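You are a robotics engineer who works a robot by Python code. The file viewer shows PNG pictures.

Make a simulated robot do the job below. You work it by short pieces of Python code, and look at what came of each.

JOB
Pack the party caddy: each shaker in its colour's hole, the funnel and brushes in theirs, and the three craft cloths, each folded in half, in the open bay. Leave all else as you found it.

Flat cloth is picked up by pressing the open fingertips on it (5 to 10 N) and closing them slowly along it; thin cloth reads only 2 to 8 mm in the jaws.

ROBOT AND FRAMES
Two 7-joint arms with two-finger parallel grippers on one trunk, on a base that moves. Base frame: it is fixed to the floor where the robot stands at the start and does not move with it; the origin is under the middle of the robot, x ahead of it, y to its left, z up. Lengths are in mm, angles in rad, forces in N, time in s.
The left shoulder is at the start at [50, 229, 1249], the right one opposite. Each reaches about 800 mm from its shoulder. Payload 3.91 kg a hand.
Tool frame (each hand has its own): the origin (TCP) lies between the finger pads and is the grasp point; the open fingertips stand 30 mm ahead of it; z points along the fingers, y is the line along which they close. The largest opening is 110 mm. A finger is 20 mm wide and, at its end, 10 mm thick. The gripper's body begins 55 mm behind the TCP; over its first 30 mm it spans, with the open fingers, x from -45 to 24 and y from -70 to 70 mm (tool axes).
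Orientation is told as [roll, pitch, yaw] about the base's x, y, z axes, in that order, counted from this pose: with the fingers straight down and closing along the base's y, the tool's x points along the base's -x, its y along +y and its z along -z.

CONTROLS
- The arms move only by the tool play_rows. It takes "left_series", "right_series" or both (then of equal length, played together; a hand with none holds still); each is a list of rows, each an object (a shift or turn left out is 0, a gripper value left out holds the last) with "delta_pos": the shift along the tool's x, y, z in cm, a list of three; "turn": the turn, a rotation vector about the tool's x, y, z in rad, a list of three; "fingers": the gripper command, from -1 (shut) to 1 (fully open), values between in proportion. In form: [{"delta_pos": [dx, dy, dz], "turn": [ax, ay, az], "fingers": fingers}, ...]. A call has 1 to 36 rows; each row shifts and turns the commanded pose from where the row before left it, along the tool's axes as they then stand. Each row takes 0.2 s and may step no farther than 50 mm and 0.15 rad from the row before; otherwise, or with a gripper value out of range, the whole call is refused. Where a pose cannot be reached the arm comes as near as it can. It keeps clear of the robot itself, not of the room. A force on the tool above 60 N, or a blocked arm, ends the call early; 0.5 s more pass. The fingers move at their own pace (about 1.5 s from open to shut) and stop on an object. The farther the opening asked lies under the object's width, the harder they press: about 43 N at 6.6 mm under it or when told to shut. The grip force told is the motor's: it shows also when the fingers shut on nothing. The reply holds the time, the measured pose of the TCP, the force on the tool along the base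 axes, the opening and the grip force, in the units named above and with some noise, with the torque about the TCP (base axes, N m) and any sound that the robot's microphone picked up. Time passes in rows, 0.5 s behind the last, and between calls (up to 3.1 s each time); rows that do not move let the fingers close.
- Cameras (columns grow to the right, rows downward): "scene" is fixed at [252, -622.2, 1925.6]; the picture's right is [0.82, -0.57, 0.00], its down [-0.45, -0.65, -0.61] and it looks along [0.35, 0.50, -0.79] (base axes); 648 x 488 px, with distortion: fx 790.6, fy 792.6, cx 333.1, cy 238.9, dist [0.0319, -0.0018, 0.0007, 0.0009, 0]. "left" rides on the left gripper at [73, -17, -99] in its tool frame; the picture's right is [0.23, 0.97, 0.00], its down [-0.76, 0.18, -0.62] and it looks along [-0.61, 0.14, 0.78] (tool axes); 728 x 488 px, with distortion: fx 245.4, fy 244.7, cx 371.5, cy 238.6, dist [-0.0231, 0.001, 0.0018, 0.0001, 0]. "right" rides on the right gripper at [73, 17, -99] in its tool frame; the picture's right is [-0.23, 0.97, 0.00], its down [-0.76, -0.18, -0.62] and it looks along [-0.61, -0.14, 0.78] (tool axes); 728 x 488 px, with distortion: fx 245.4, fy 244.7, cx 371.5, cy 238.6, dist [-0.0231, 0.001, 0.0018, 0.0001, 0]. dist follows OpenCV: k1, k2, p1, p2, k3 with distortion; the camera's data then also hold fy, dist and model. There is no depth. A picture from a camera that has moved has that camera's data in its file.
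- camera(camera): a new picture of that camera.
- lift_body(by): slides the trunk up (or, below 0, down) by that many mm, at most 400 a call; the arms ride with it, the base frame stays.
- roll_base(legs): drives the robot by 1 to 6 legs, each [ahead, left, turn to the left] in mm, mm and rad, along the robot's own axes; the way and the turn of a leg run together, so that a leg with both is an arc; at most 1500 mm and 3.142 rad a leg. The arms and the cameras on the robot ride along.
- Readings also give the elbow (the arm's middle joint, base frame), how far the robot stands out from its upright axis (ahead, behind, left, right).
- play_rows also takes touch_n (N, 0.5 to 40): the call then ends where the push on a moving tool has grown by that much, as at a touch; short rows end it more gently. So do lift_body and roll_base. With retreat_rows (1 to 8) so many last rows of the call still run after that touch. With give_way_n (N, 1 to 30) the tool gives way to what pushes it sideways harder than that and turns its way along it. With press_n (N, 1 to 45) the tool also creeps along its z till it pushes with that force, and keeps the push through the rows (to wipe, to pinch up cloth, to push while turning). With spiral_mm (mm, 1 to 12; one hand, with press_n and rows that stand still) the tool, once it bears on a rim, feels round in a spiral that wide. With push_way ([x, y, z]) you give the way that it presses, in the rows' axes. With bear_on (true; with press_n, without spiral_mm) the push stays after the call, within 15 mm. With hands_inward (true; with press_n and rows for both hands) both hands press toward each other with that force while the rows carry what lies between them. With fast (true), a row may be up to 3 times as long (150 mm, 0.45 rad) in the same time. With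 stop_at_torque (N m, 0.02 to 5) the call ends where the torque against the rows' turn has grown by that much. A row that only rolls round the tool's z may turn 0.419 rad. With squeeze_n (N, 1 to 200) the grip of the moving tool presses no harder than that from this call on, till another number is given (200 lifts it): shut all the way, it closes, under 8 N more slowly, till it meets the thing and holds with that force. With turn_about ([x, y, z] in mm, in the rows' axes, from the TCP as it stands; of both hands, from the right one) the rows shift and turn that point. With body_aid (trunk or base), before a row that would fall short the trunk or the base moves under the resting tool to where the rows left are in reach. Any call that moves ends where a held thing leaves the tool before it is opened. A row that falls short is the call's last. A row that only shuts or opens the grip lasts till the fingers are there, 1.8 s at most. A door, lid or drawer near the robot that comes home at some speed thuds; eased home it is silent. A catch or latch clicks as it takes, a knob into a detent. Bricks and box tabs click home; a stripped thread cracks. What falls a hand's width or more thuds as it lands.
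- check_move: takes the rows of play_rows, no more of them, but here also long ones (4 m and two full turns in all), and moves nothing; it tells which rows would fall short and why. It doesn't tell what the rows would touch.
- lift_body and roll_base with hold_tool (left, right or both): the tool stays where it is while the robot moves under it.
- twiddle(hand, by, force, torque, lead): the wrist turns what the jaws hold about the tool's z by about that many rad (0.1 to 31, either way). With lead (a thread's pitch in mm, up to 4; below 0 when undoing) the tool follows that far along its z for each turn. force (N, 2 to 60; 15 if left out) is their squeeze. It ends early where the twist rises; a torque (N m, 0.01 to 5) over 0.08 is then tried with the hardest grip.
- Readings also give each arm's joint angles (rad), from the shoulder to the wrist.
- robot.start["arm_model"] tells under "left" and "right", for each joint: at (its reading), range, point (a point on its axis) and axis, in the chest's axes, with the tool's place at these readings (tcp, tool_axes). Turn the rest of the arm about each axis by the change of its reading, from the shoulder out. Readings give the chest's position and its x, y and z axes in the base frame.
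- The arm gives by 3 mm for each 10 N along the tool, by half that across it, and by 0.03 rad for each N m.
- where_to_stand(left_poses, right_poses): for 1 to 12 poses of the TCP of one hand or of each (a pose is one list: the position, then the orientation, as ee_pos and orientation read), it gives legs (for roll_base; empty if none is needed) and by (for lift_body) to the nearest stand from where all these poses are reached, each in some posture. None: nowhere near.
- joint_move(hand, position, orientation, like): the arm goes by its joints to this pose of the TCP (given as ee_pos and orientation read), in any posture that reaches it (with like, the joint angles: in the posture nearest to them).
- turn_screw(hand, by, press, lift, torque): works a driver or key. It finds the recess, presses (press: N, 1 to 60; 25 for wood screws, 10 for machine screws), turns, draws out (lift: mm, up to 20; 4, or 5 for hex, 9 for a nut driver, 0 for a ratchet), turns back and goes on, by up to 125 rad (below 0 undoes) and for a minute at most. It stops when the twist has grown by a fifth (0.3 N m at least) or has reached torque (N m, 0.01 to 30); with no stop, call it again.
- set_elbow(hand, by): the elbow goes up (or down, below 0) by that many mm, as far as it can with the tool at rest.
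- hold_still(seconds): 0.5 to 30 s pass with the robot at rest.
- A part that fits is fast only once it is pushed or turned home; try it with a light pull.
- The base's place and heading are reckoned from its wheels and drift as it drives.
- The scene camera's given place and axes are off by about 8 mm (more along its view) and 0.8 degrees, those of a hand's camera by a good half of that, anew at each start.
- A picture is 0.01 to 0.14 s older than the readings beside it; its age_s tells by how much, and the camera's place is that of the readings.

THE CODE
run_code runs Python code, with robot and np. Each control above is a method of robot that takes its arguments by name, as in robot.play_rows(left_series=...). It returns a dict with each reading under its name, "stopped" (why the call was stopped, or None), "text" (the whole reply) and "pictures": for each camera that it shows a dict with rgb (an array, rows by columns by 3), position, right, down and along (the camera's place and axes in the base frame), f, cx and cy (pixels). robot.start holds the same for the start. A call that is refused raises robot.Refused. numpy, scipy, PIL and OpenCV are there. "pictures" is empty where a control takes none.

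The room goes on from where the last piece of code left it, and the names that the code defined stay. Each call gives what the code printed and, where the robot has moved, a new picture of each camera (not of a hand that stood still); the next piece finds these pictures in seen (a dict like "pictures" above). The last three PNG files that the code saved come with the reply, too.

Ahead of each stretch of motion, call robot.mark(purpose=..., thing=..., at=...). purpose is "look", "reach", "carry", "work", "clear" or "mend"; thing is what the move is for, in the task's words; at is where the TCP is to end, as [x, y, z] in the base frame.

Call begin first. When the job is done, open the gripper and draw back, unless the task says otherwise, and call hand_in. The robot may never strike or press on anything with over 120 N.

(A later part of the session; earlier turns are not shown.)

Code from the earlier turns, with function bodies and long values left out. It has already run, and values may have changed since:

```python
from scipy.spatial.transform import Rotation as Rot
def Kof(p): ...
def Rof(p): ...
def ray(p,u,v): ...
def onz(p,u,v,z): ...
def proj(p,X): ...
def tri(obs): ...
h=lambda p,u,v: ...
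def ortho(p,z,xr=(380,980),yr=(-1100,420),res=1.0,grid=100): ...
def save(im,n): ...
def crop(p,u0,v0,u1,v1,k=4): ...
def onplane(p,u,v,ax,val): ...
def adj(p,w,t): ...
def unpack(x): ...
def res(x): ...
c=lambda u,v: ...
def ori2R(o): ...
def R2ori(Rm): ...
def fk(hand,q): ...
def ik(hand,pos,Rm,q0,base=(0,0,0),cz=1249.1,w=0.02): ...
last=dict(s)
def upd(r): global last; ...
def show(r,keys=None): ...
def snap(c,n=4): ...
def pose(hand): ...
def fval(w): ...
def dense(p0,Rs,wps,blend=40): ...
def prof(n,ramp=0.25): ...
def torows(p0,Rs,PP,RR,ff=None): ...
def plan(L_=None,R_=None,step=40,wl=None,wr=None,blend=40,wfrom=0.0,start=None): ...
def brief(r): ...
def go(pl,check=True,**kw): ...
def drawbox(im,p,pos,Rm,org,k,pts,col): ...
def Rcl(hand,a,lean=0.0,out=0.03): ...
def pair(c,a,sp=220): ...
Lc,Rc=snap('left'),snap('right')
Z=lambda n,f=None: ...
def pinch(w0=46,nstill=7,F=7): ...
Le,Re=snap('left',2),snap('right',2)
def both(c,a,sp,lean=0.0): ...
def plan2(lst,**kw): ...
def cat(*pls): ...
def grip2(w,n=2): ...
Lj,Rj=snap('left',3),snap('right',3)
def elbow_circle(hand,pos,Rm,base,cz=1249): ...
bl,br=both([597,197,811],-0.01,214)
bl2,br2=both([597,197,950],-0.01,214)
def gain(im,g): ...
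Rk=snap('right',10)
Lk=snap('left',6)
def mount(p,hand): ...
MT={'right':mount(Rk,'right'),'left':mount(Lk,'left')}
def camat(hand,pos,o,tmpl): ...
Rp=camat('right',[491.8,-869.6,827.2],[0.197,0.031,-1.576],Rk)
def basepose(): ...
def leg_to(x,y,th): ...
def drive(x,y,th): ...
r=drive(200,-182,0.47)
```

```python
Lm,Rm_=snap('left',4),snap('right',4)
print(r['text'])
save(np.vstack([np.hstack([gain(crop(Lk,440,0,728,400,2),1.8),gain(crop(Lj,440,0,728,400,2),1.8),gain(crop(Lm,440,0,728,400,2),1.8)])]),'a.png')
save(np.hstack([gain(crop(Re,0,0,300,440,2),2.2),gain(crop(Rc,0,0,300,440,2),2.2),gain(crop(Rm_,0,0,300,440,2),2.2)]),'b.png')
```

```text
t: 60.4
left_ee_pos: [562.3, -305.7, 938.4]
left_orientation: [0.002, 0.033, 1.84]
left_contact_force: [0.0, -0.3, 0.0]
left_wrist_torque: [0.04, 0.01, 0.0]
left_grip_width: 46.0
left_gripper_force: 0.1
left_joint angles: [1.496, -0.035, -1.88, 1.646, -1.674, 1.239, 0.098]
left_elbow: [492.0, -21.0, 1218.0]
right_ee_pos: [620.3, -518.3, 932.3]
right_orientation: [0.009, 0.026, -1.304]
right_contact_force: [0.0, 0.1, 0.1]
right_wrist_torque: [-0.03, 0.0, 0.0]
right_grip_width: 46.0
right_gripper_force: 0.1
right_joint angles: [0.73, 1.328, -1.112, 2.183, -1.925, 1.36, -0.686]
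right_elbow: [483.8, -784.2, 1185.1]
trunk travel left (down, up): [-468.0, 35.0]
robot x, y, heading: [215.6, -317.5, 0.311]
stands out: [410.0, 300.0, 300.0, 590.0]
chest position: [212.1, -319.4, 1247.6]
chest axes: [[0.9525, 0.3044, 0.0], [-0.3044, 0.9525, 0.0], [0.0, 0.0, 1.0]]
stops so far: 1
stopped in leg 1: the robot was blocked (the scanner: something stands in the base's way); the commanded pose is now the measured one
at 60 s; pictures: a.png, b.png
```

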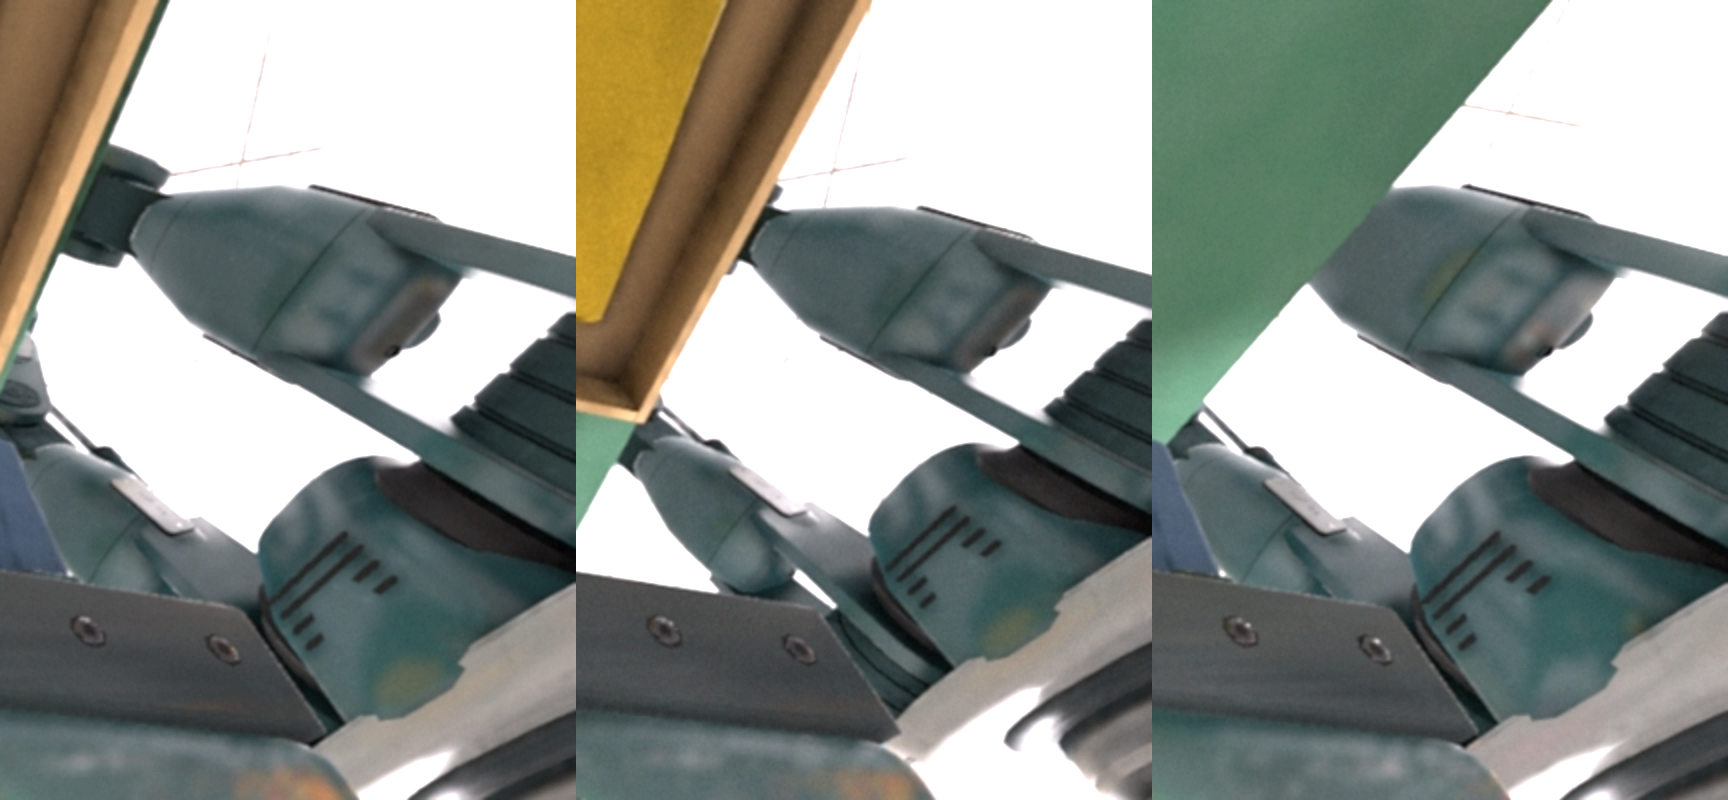

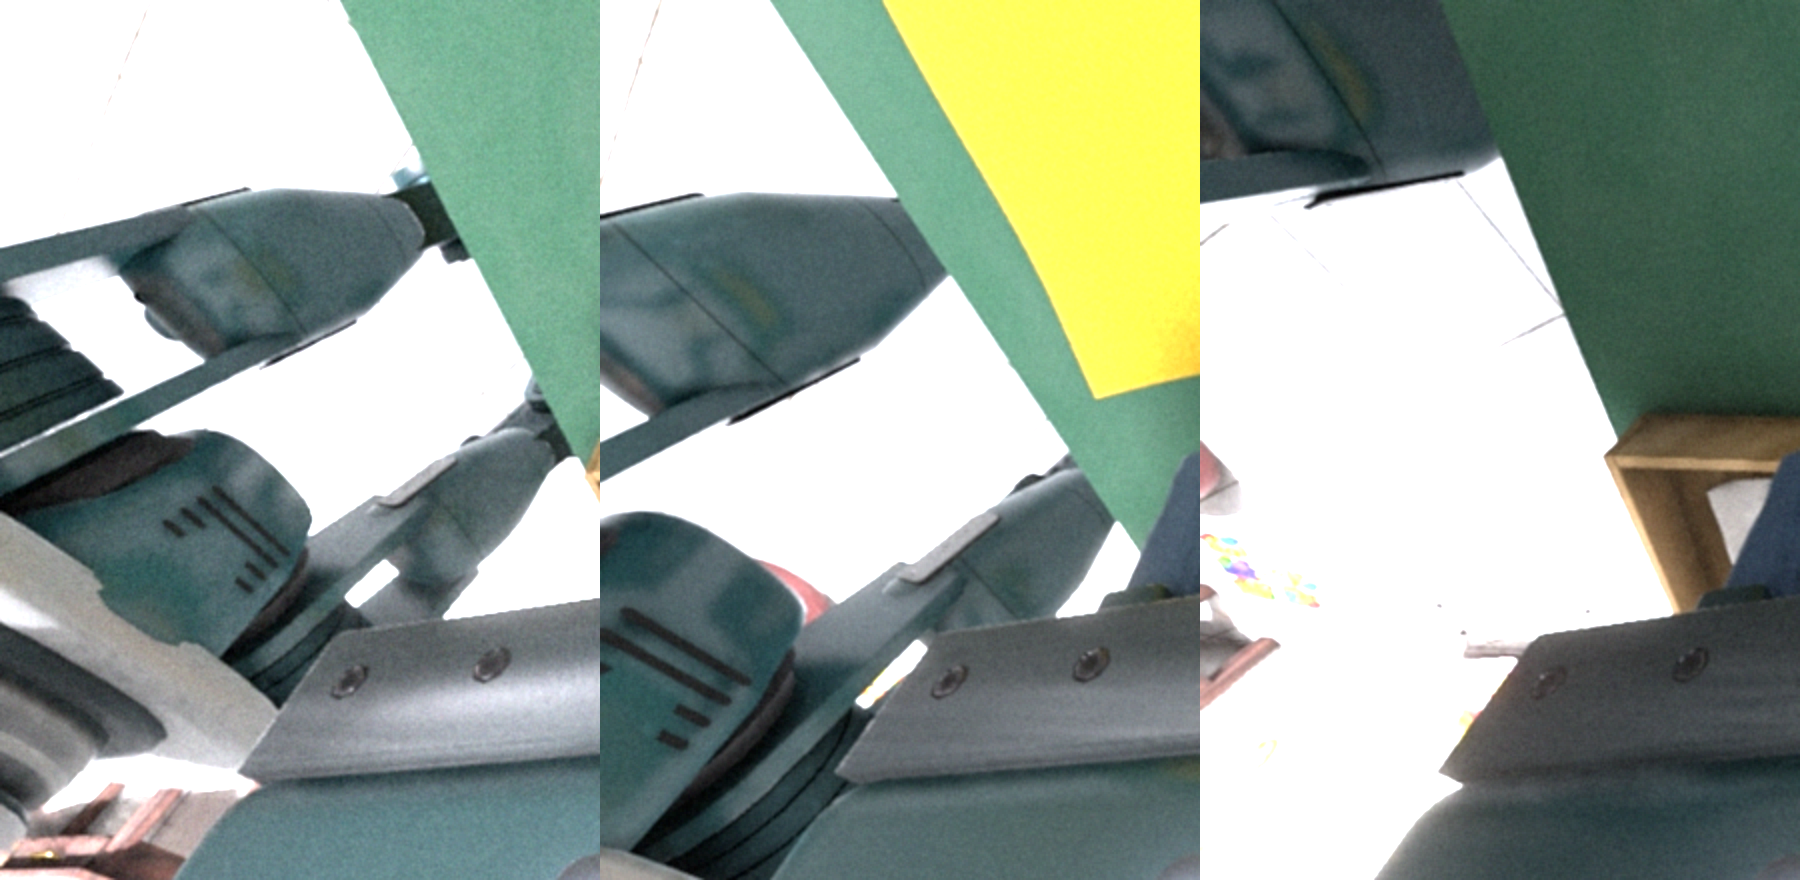

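```python
def tobody(p,b):
    Rb_=Rot.from_euler('z',-b[2]).as_matrix();q=dict(p);q['position']=Rb_@(p['position']-[b[0],b[1],0])
    for k in('right','down','along'): q[k]=Rb_@p[k]
    return q
b1=(180.1,-567.5,0.013);b2=(181.7,-563.2,0.022)
Reb,Rcb=tobody(Re,b1),tobody(Rc,b1);Lkb,Ljb=tobody(Lk,b2),tobody(Lj,b2)
def mir(p):
    q=dict(p);M=np.array([1,-1,1.])
    for k in('position','right','down','along'): q[k]=p[k]*M
    return q
Lx=lambda p,u,v,i:(p,440+(u-576*i)/2,v/2); Rx=lambda p,u,v,i:(p,(u-600*i)/2,v/2)
print('dot',tri([Lx(Lkb,392,350,0),Lx(Ljb,991,350,1),Rx(mir(Reb),143,297,0)]))
print('plate low outer',tri([Lx(Lkb,310,186,0),Lx(Ljb,918,207,1),Rx(mir(Reb),249,189,0),Rx(mir(Rcb),701,195,1)]))
print('plate low inner',tri([Lx(Lkb,205,337,0),Lx(Ljb,822,337,1),Rx(mir(Reb),355,321,0),Rx(mir(Rcb),859,360,1)]))
print('seam mid',tri([Lx(Lkb,300,285,0),Lx(Ljb,912,292,1),Rx(mir(Reb),260,268,0),Rx(mir(Rcb),712,310,1)]))
print('ankle',tri([Lx(Lkb,135,228,0),Lx(Ljb,755,240,1),Rx(mir(Reb),420,222,0)]))
print('pelvis vents',tri([Lx(Lkb,343,537,0),Lx(Ljb,950,512,1),Rx(mir(Reb),220,490,0),Rx(mir(Rcb),628,612,1)]))
print('table edge now',onz(Lm,640,0,784),onz(Lm,470,195,784),onz(Rm_,125,0,778),onz(Rm_,205,205,778))
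for p_ in ([600,304,813],):
    o=[0,0.03,1.56];print(robot.where_to_stand(left_poses=[p_+o],right_poses=[[597,90,808,0,0.03,-1.58]])['text'])
```

```text
dot (array([ 138.72, -134.09,  861.55]), array([2.05, 2.85, 0.8 ]))
plate low outer (array([  43.7 , -187.43,  663.47]), array([2.79, 2.21, 1.88, 3.21]))
plate low inner (array([ 56.52, -78.23, 668.71]), array([2.25, 3.03, 1.83, 3.4 ]))
seam mid (array([  55.08, -133.84,  716.72]), array([1.52, 2.38, 1.49, 4.96]))
ankle (array([  85.94, -132.06,  548.42]), array([2.53, 1.  , 2.86]))
pelvis vents (array([ 58.16, -32.88, 850.62]), array([2.25, 1.58, 2.06, 1.16]))
table edge now [ 433.2  -506.74  784.  ] [ 435.73 -312.16  784.  ] [ 427.44 -412.93  778.  ] [ 425.88 -594.63  778.  ]
legs: [[75.0, 375.0, 0.0]]
by: -100.0
at 60 s; pictures: scene
```

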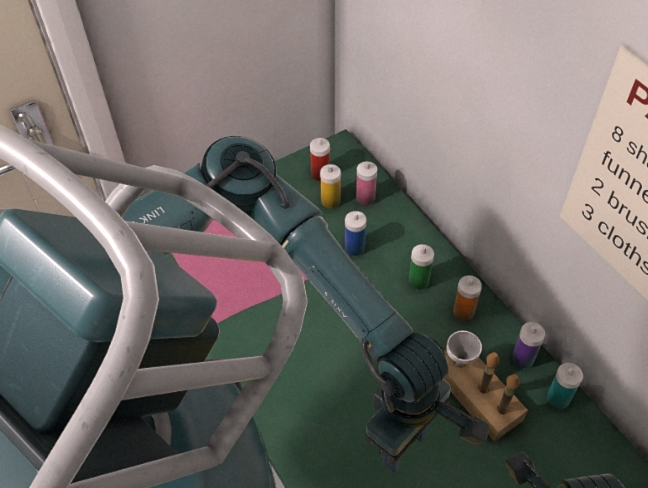

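```python
for base in ((175,-165,0.42),(175,-155,0.4),(172,-150,0.42),(180,-160,0.4)):
    print(base,elbow_circle('left',*bl,base),elbow_circle('left',*both([597,197,870],-0.01,214)[0],base),elbow_circle('left',*bl2,base),elbow_circle('right',*br,base))
robot.mark(purpose='reach',thing='pink craft cloth',at=[598,304,813])
r=drive(174,-157,0.41)
```

```text
(175, -165, 0.42) (585, 270) (563, 297) (541, 316) (578, -66)
(175, -155, 0.4) (577, 287) (554, 312) (532, 330) (574, -58)
(172, -150, 0.42) (581, 284) (559, 310) (537, 329) (568, -48)
(180, -160, 0.4) (575, 287) (552, 311) (530, 328) (576, -63)
leg [21.50466847712632, 165.4884723181712, 0.10067804120167245]
t 62.6 stopped None
left [520.7, -106.6, 938.5] [0.002, 0.033, 1.946] F [0.0, 0.1, 0.0] w 46.0 gf 0.0 q [1.496, -0.035, -1.88, 1.646, -1.674, 1.239, 0.098] el [420.8, 169.2, 1217.9]
right [600.9, -311.9, 932.5] [0.009, 0.026, -1.197] F [-0.1, -0.1, 0.1] w 46.0 gf 0.0 q [0.73, 1.328, -1.112, 2.183, -1.925, 1.36, -0.686] el [493.8, -589.9, 1185.0]
  > stops so far: 1
[174.6, -154.6, 0.418] (np.float64(173.8), np.float64(-157.6), np.float64(0.4153306428645942))
at 63 s; pictures: scene, right, left
```

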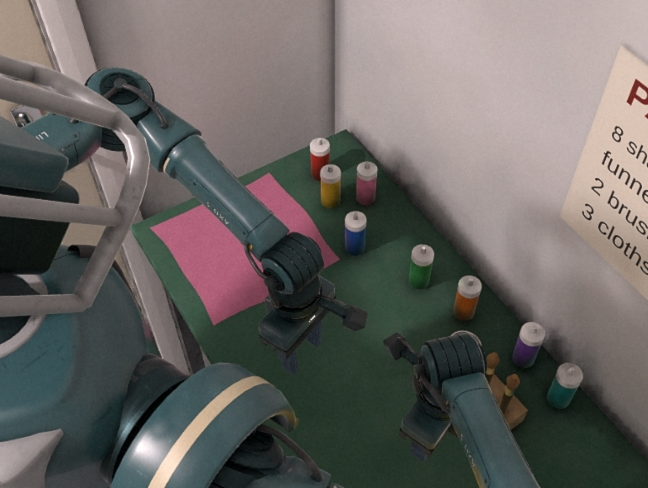

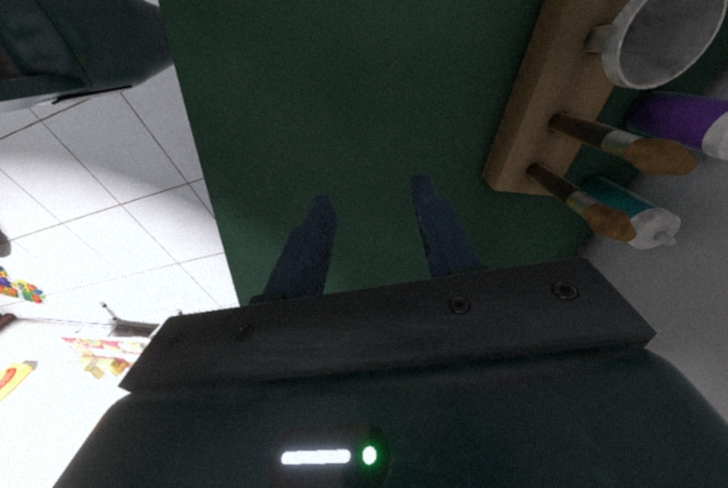

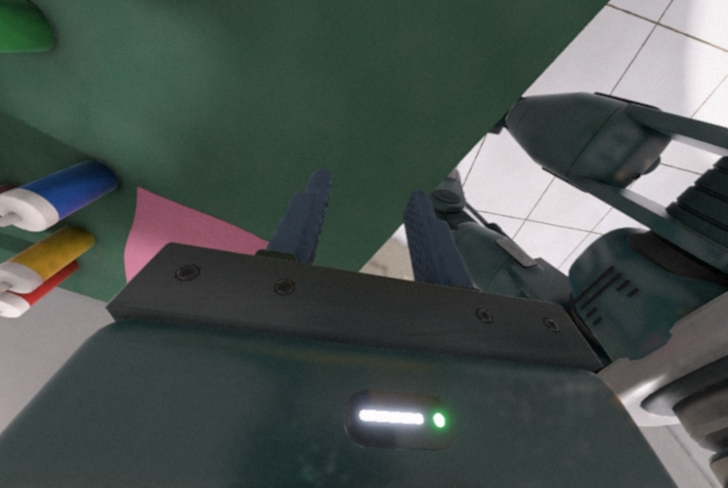

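```python
Ln,Rn=snap('left',4),snap('right',4)
print('pink far-right',onz(Ln,137.5,187,784))
b=basepose()
for c in ([570,-100,920],[585,0,905],[595,80,890],[597,140,880],[597,197,868],[597,197,811]):
    print(c,elbow_circle('left',*both(c,0,214)[0],b),elbow_circle('right',*both(c,0,214)[1],b))
pl=plan2([both([594,130,885],0.04,220),both([596,195,865],-0.01,218),both([596,195,808],-0.01,214)],step=42,blend=30)
print(robot.check_move(**pl)['text'])
```

```text
pink far-right [713.89  77.41 784.  ]
[570, -100, 920] (467, 237) (324, -40)
[585, 0, 905] (484, 279) (392, -37)
[595, 80, 890] (511, 297) (456, -38)
[597, 140, 880] (533, 305) (504, -40)
[597, 197, 868] (559, 305) (552, -45)
[597, 197, 811] (581, 280) (575, -58)
every row is in reach
at 63 s; pictures: scene
```

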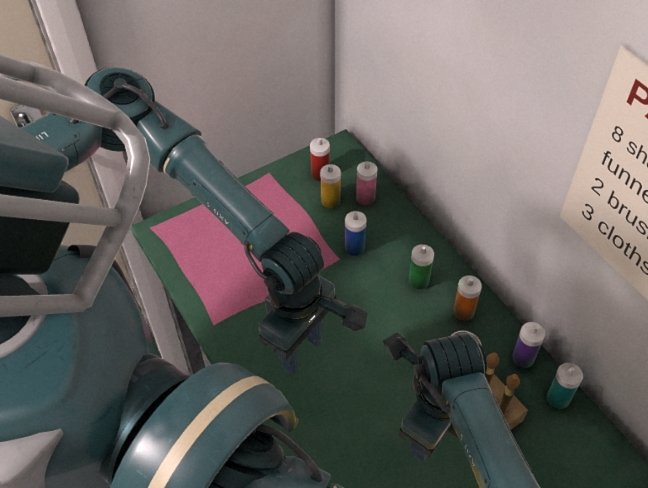

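```python
r=go(plan2([both([590,135,885],0.04,222),both([592,202,866],-0.01,218)],step=38,blend=30))
Lo,Ro=snap('left',3),snap('right',3)
save(np.hstack([ortho(Lo,784,(400,760),(180,430),0.5,50),ortho(Ro,778,(400,760),(-20,230),0.5,50)]),'a.png')
```

```text
t 66.1 stopped None
left [592.6, 310.6, 869.2] [0.002, 0.03, 1.562] F [0.1, -0.3, -0.1] w 46.0 gf 0.0 q [1.356, 0.52, -1.861, 0.969, -1.466, 1.14, -1.55] el [318.9, 308.0, 1182.8]
right [591.2, 93.0, 862.5] [-0.003, 0.024, -1.576] F [0.2, 0.0, 0.1] w 46.0 gf 0.1 q [0.983, -0.066, -1.276, 1.014, -2.229, 1.489, -0.14] el [532.9, -204.9, 1082.1]
  > left joints allow a turn about the tool's z of: [1.396, -4.538]
  > right joints allow a turn about the tool's z of: [3.316, -2.967]
  > stops so far: 1
at 66 s; pictures: scene, right, left, a.png
```

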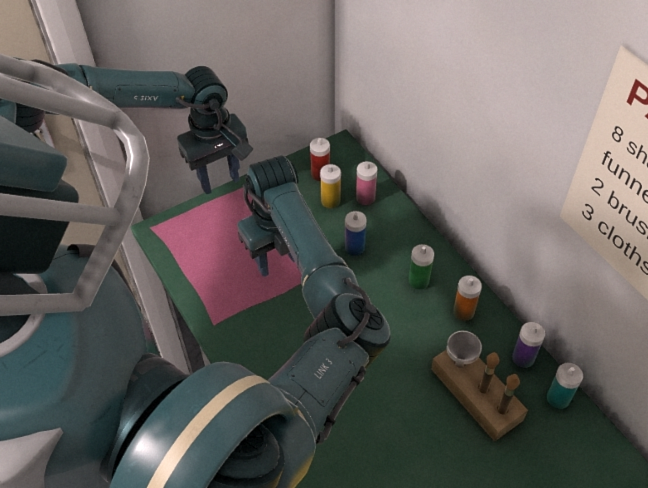

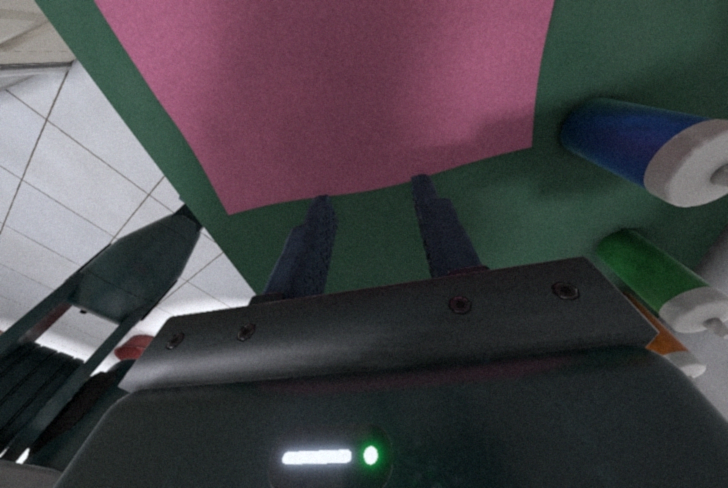

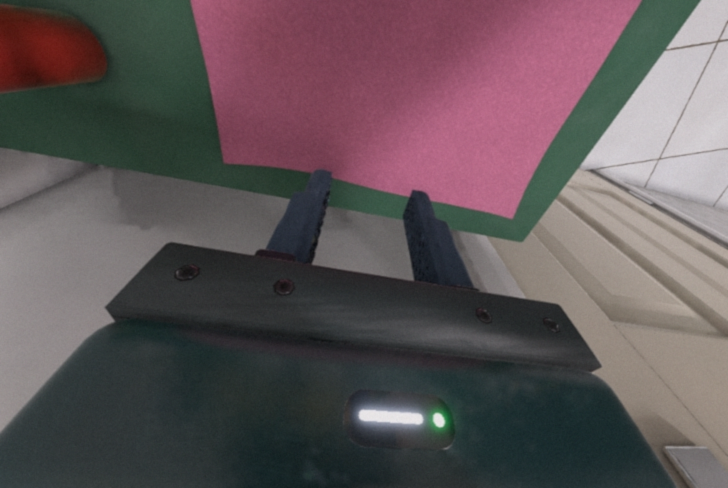

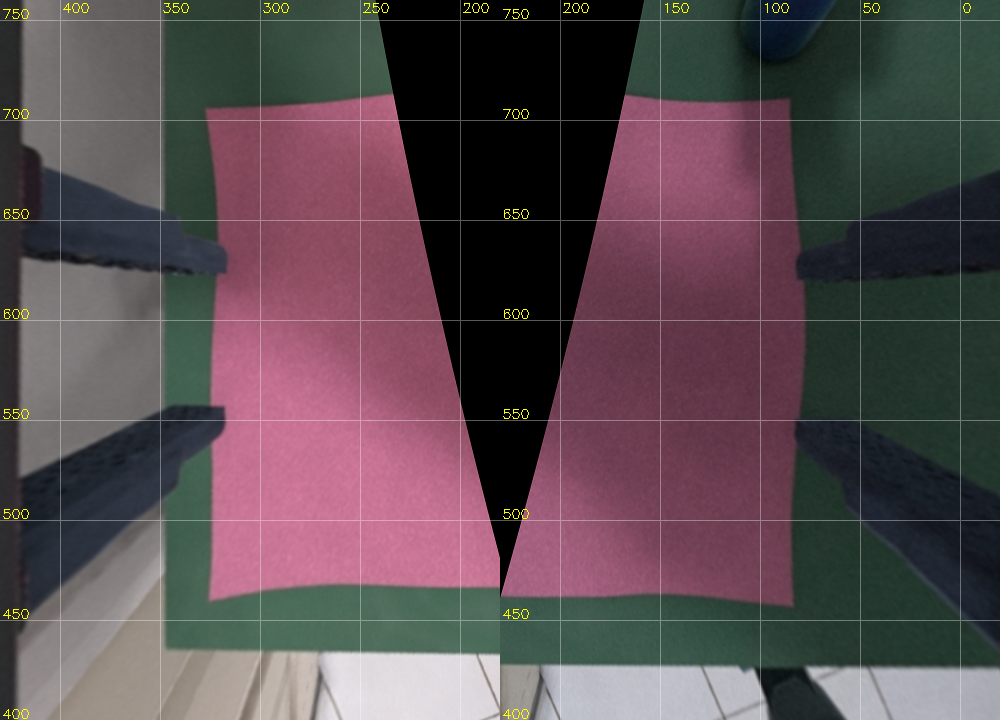

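```python
a=0.012
robot.mark(purpose='reach',thing='pink craft cloth',at=[580,308,813])
r=go(plan2([both([582,201,816],a,215)],step=25))
robot.mark(purpose='work',thing='pink craft cloth',at=[580,308,813])
r=pinch(nstill=5)
Lp,Rp=snap('left',2),snap('right',2)
save(np.hstack([ortho(Lp,784,(400,760),(180,430),0.5,50),ortho(Rp,778,(400,760),(-20,230),0.5,50)]),'a.png')
```

```text
t 67.2 stopped None
left [580.9, 309.7, 818.4] [0.002, 0.03, 1.578] F [0.0, -0.2, 0.1] w 46.0 gf 0.1 q [1.258, 0.489, -1.864, 0.89, -1.48, 1.058, -1.567] el [319.1, 299.0, 1155.0]
right [582.0, 94.6, 813.8] [0.002, 0.035, -1.566] F [0.2, 0.0, 0.2] w 46.0 gf 0.1 q [0.923, -0.105, -1.321, 0.902, -2.26, 1.367, -0.176] el [517.1, -199.0, 1067.0]
  > left joints allow a turn about the tool's z of: [1.396, -4.538]
  > right joints allow a turn about the tool's z of: [3.316, -2.793]
  > stops so far: 1
t 70.9 stopped None
left [581.6, 309.1, 813.5] [-0.003, 0.029, 1.585] F [-1.2, -0.2, 7.0] w 2.0 gf 42.8 q [1.243, 0.476, -1.859, 0.864, -1.478, 1.047, -1.576] el [320.8, 295.1, 1151.0]
right [581.4, 94.9, 806.9] [-0.001, 0.04, -1.558] F [-2.4, -0.3, 7.2] w 2.0 gf 42.5 q [0.918, -0.115, -1.326, 0.869, -2.255, 1.34, -0.197] el [513.9, -197.0, 1066.1]
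  > left_mean force: [-1.08, -0.13, 6.0]
  > right_mean force: [-1.02, -0.46, 5.96]
  > left joints allow a turn about the tool's z of: [1.396, -4.538]
  > right joints allow a turn about the tool's z of: [3.316, -2.793]
  > stops so far: 1
at 71 s; pictures: scene, right, left, a.png
```

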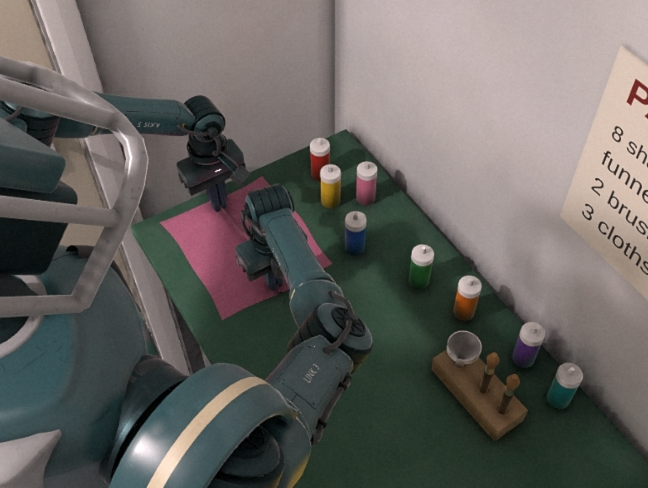

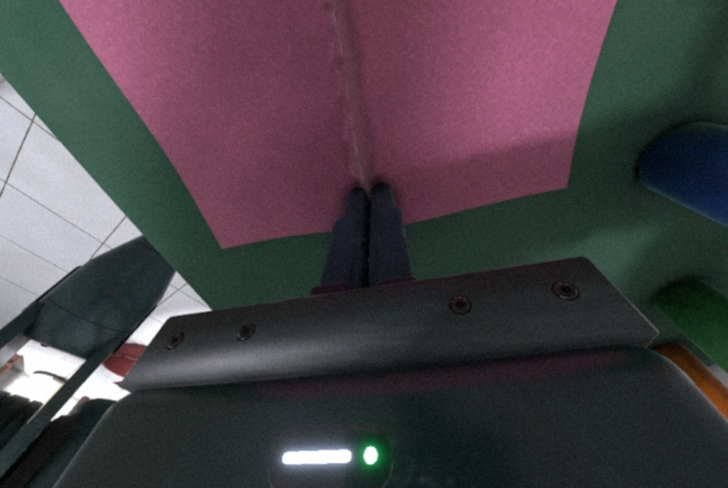

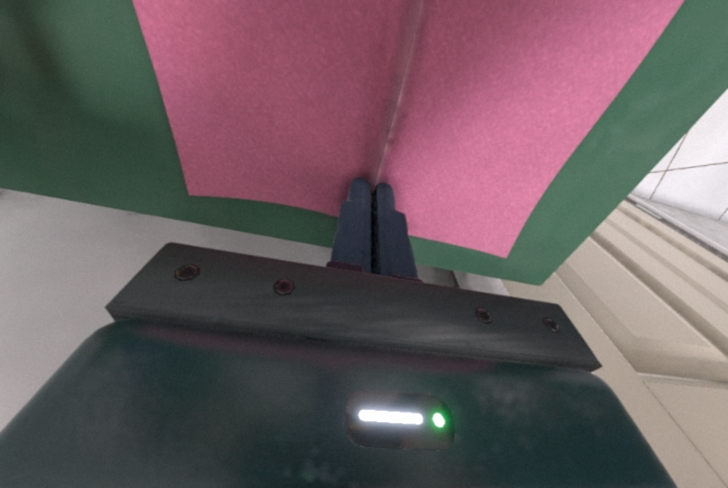

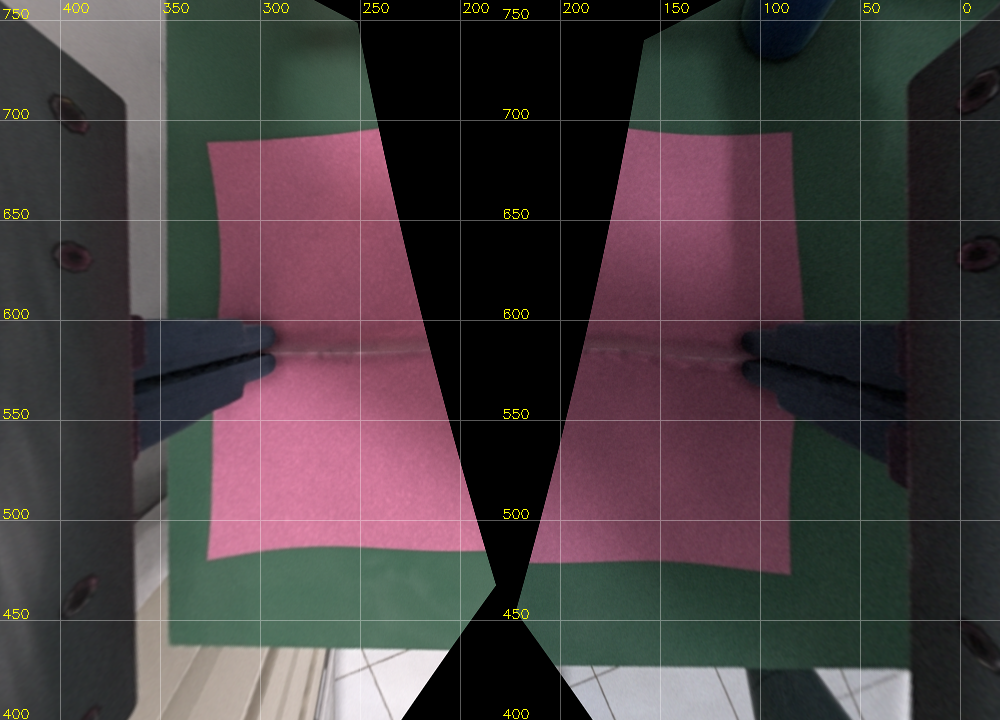

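```python
b=basepose()
for c in ([582,195,860],[583,170,905],[585,120,945],[590,30,975]): print(c,elbow_circle('left',*both(c,0.02,214)[0],b))
robot.mark(purpose='carry',thing='pink craft cloth',at=[494,-655,837])
r=go(plan2([both([582,192,880],0.012,213),both([586,100,965],0.08,212),both([610,-185,982],0.375,212)],step=28,blend=60))
r=drive(180,-562,0.02)
Lq,Rq=snap('left',3),snap('right',3)
save(np.hstack([ortho(Lq,828,(400,760),(-770,-570),0.4,50),ortho(Rq,822.5,(400,760),(-960,-760),0.4,50)]),'a.png')
```

```text
[582, 195, 860] (548, 315)
[583, 170, 905] (523, 324)
[585, 120, 945] (497, 323)
[590, 30, 975] (474, 299)
t 75.7 stopped None
left [569.5, -86.0, 981.7] [0.0, 0.028, 1.941] F [0.1, 0.1, 0.2] w 2.0 gf 43.3 q [1.557, -0.024, -1.794, 1.504, -1.567, 1.319, -0.086] el [421.0, 173.0, 1238.2]
right [647.7, -283.0, 978.3] [0.0, 0.024, -1.203] F [-0.1, 0.1, 0.0] w 2.0 gf 42.8 q [0.869, 1.19, -1.021, 2.047, -1.82, 1.564, -0.738] el [523.1, -560.1, 1170.0]
  > left joints allow a turn about the tool's z of: [2.793, -3.142]
  > right joints allow a turn about the tool's z of: [3.84, -2.269]
  > stops so far: 1
leg [-81.6924291377296, -399.53812044583697, -0.3954624946965706]
t 79.7 stopped None
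left [575.7, -643.4, 981.8] [-0.001, 0.028, 1.551] F [-0.2, -0.1, 0.0] w 2.0 gf 43.3 q [1.559, -0.024, -1.794, 1.504, -1.567, 1.319, -0.084] el [537.0, -348.1, 1238.0]
right [572.8, -855.8, 978.5] [0.0, 0.024, -1.592] F [-0.1, 0.1, -0.1] w 2.0 gf 43.1 q [0.871, 1.19, -1.021, 2.047, -1.82, 1.564, -0.738] el [352.1, -1064.2, 1169.9]
  > stops so far: 1
[182.2, -556.6, 0.021] (np.float64(182.7), np.float64(-557.8), np.float64(0.023902618975271232))
at 80 s; pictures: scene, right, left, a.png
```

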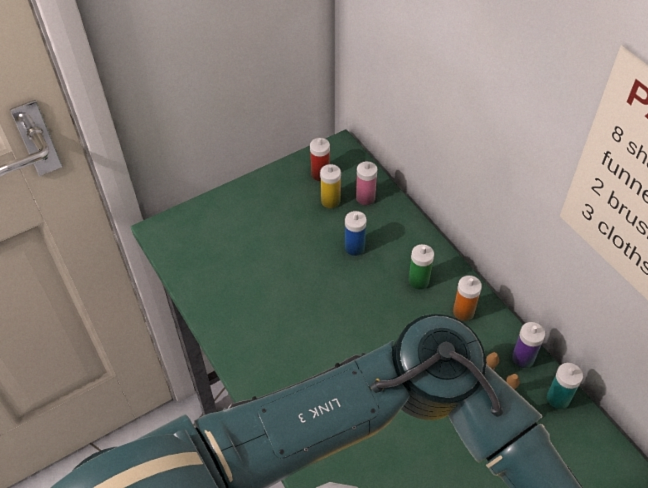

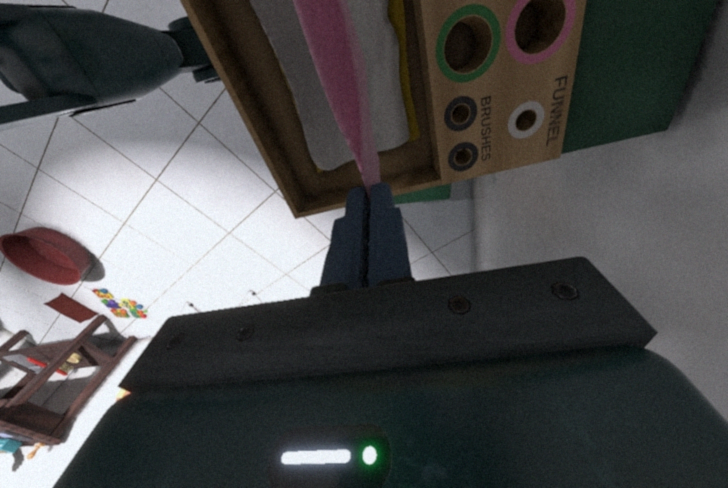

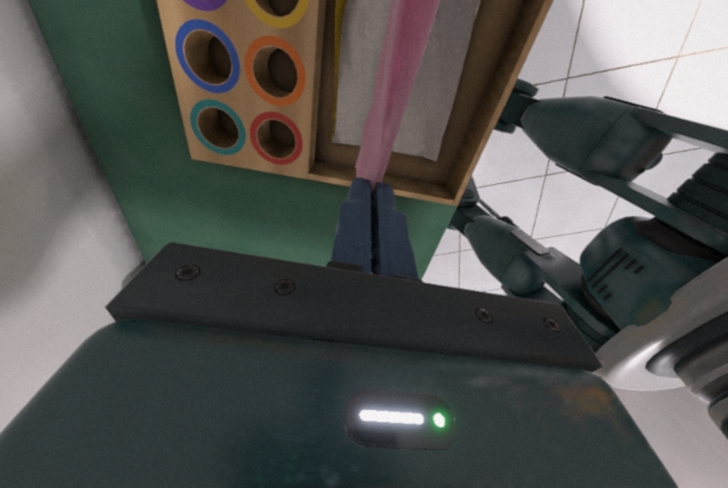

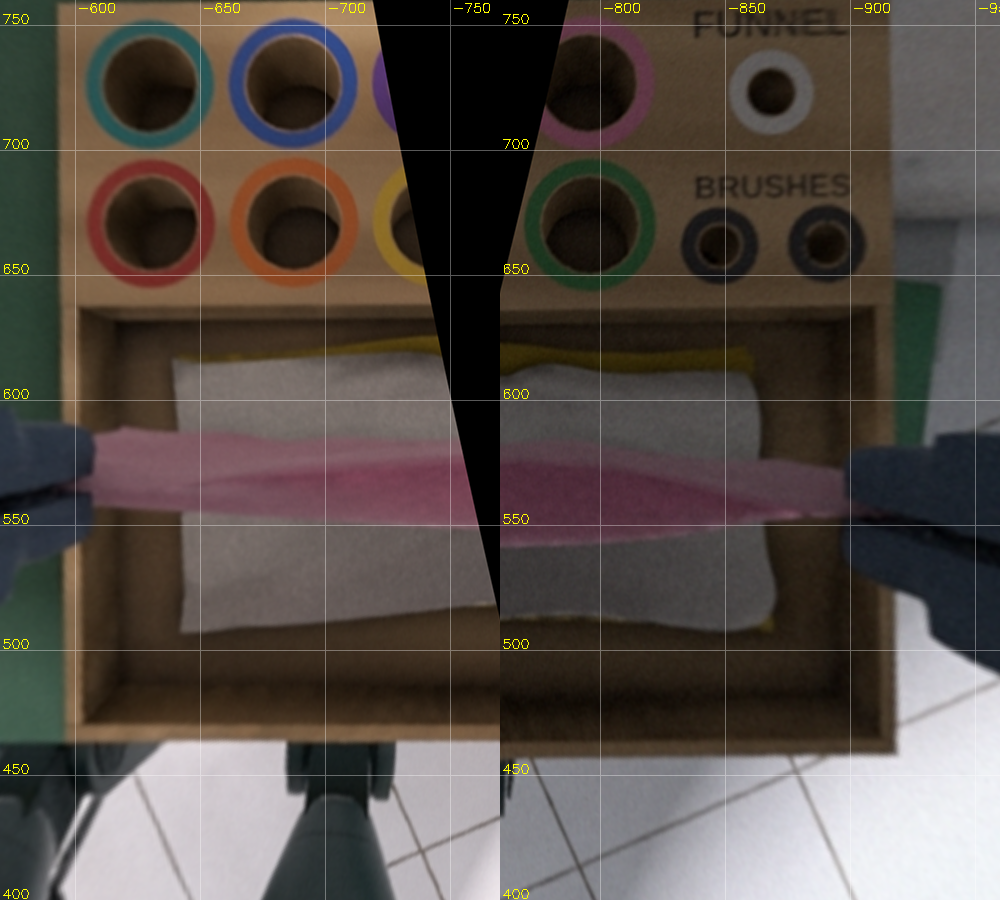

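```python
a=0.002
robot.mark(purpose='carry',thing='pink craft cloth',at=[503,-648,837])
r=go(plan2([both([616,-753,950],a,212),both([613,-753,934],a,212),both([578,-754,917],a,212,0.04),both([541,-754,885],a,212,0.1),both([516,-754,855],a,212,0.16),both([503,-754,834],a,212,0.2)],step=15,blend=20))
```

```text
t 84.0 stopped None
left [502.8, -647.9, 837.4] [-0.197, 0.03, 1.569] F [-0.1, -0.1, 0.2] w 2.0 gf 43.2 q [1.328, -0.145, -2.098, 1.602, -2.077, 1.14, 0.38] el [522.1, -382.2, 1163.9]
right [502.8, -859.3, 830.8] [0.197, 0.033, -1.561] F [0.2, 0.0, 0.1] w 2.0 gf 42.3 q [0.449, 1.278, -1.201, 2.121, -2.402, 1.005, -0.541] el [298.8, -1076.1, 1153.0]
  > left joints allow a turn about the tool's z of: [3.491, -3.316]
  > right joints allow a turn about the tool's z of: [4.538, -2.618]
  > stops so far: 1
at 84 s; pictures: scene, right, left
```

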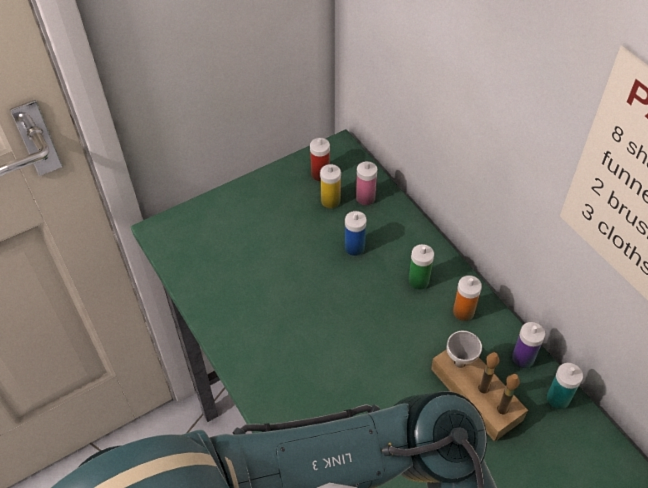

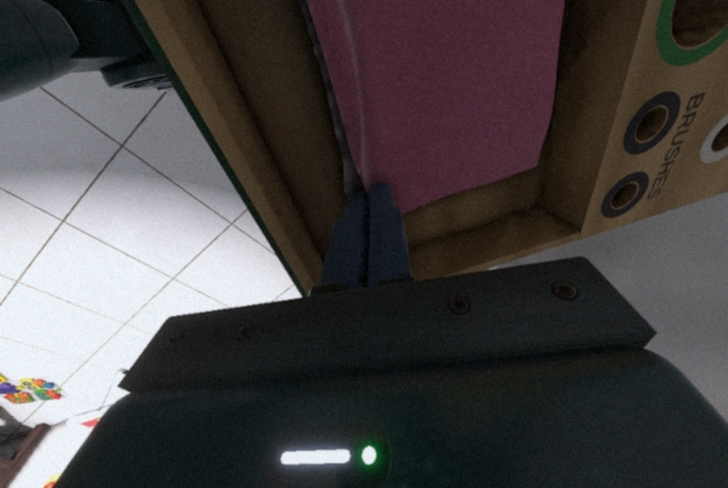

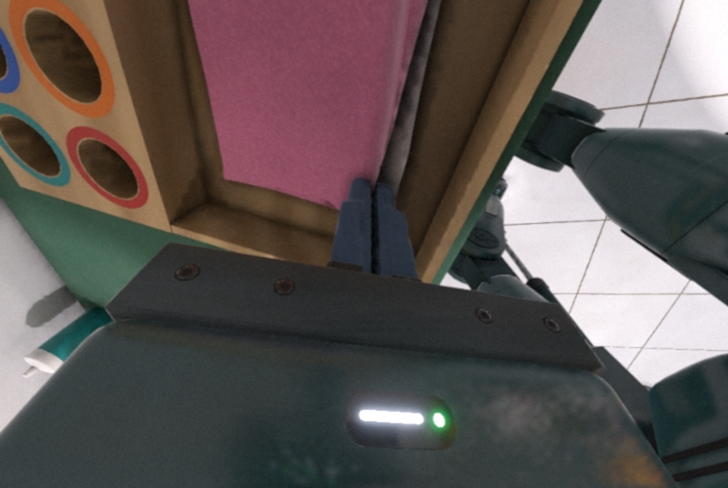

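```python
robot.mark(purpose='clear',thing='pink craft cloth',at=[530,-640,950])
pl=plan2([both([495,-754,874],a,214,0.2),both([525,-752,948],a,222,0.0)],step=25,blend=25,wl=60,wr=60,wfrom=0.6)
r=go(cat(grip2(20,2),pl))
Lr,Rr=snap('left',6),snap('right',6)
save(np.hstack([gain(ortho(Lr,800,(420,720),(-790,-570),0.4,50),1.3),gain(ortho(Rr,794,(420,720),(-950,-730),0.4,50),1.8)]),'a.png')
```

```text
t 86.5 stopped None
left [524.2, -641.1, 951.1] [-0.004, 0.033, 1.572] F [0.1, -0.1, 0.1] w 60.0 gf 0.1 q [1.501, -0.017, -1.841, 1.669, -1.676, 1.279, 0.117] el [536.9, -345.0, 1220.0]
right [525.4, -862.5, 945.6] [0.003, 0.024, -1.571] F [-0.1, 0.0, -0.2] w 60.0 gf 0.0 q [0.703, 1.311, -1.023, 2.18, -1.894, 1.422, -0.717] el [315.9, -1078.9, 1180.1]
  > left joints allow a turn about the tool's z of: [2.967, -3.142]
  > right joints allow a turn about the tool's z of: [3.665, -2.269]
  > stops so far: 1
at 87 s; pictures: scene, right, left, a.png
```

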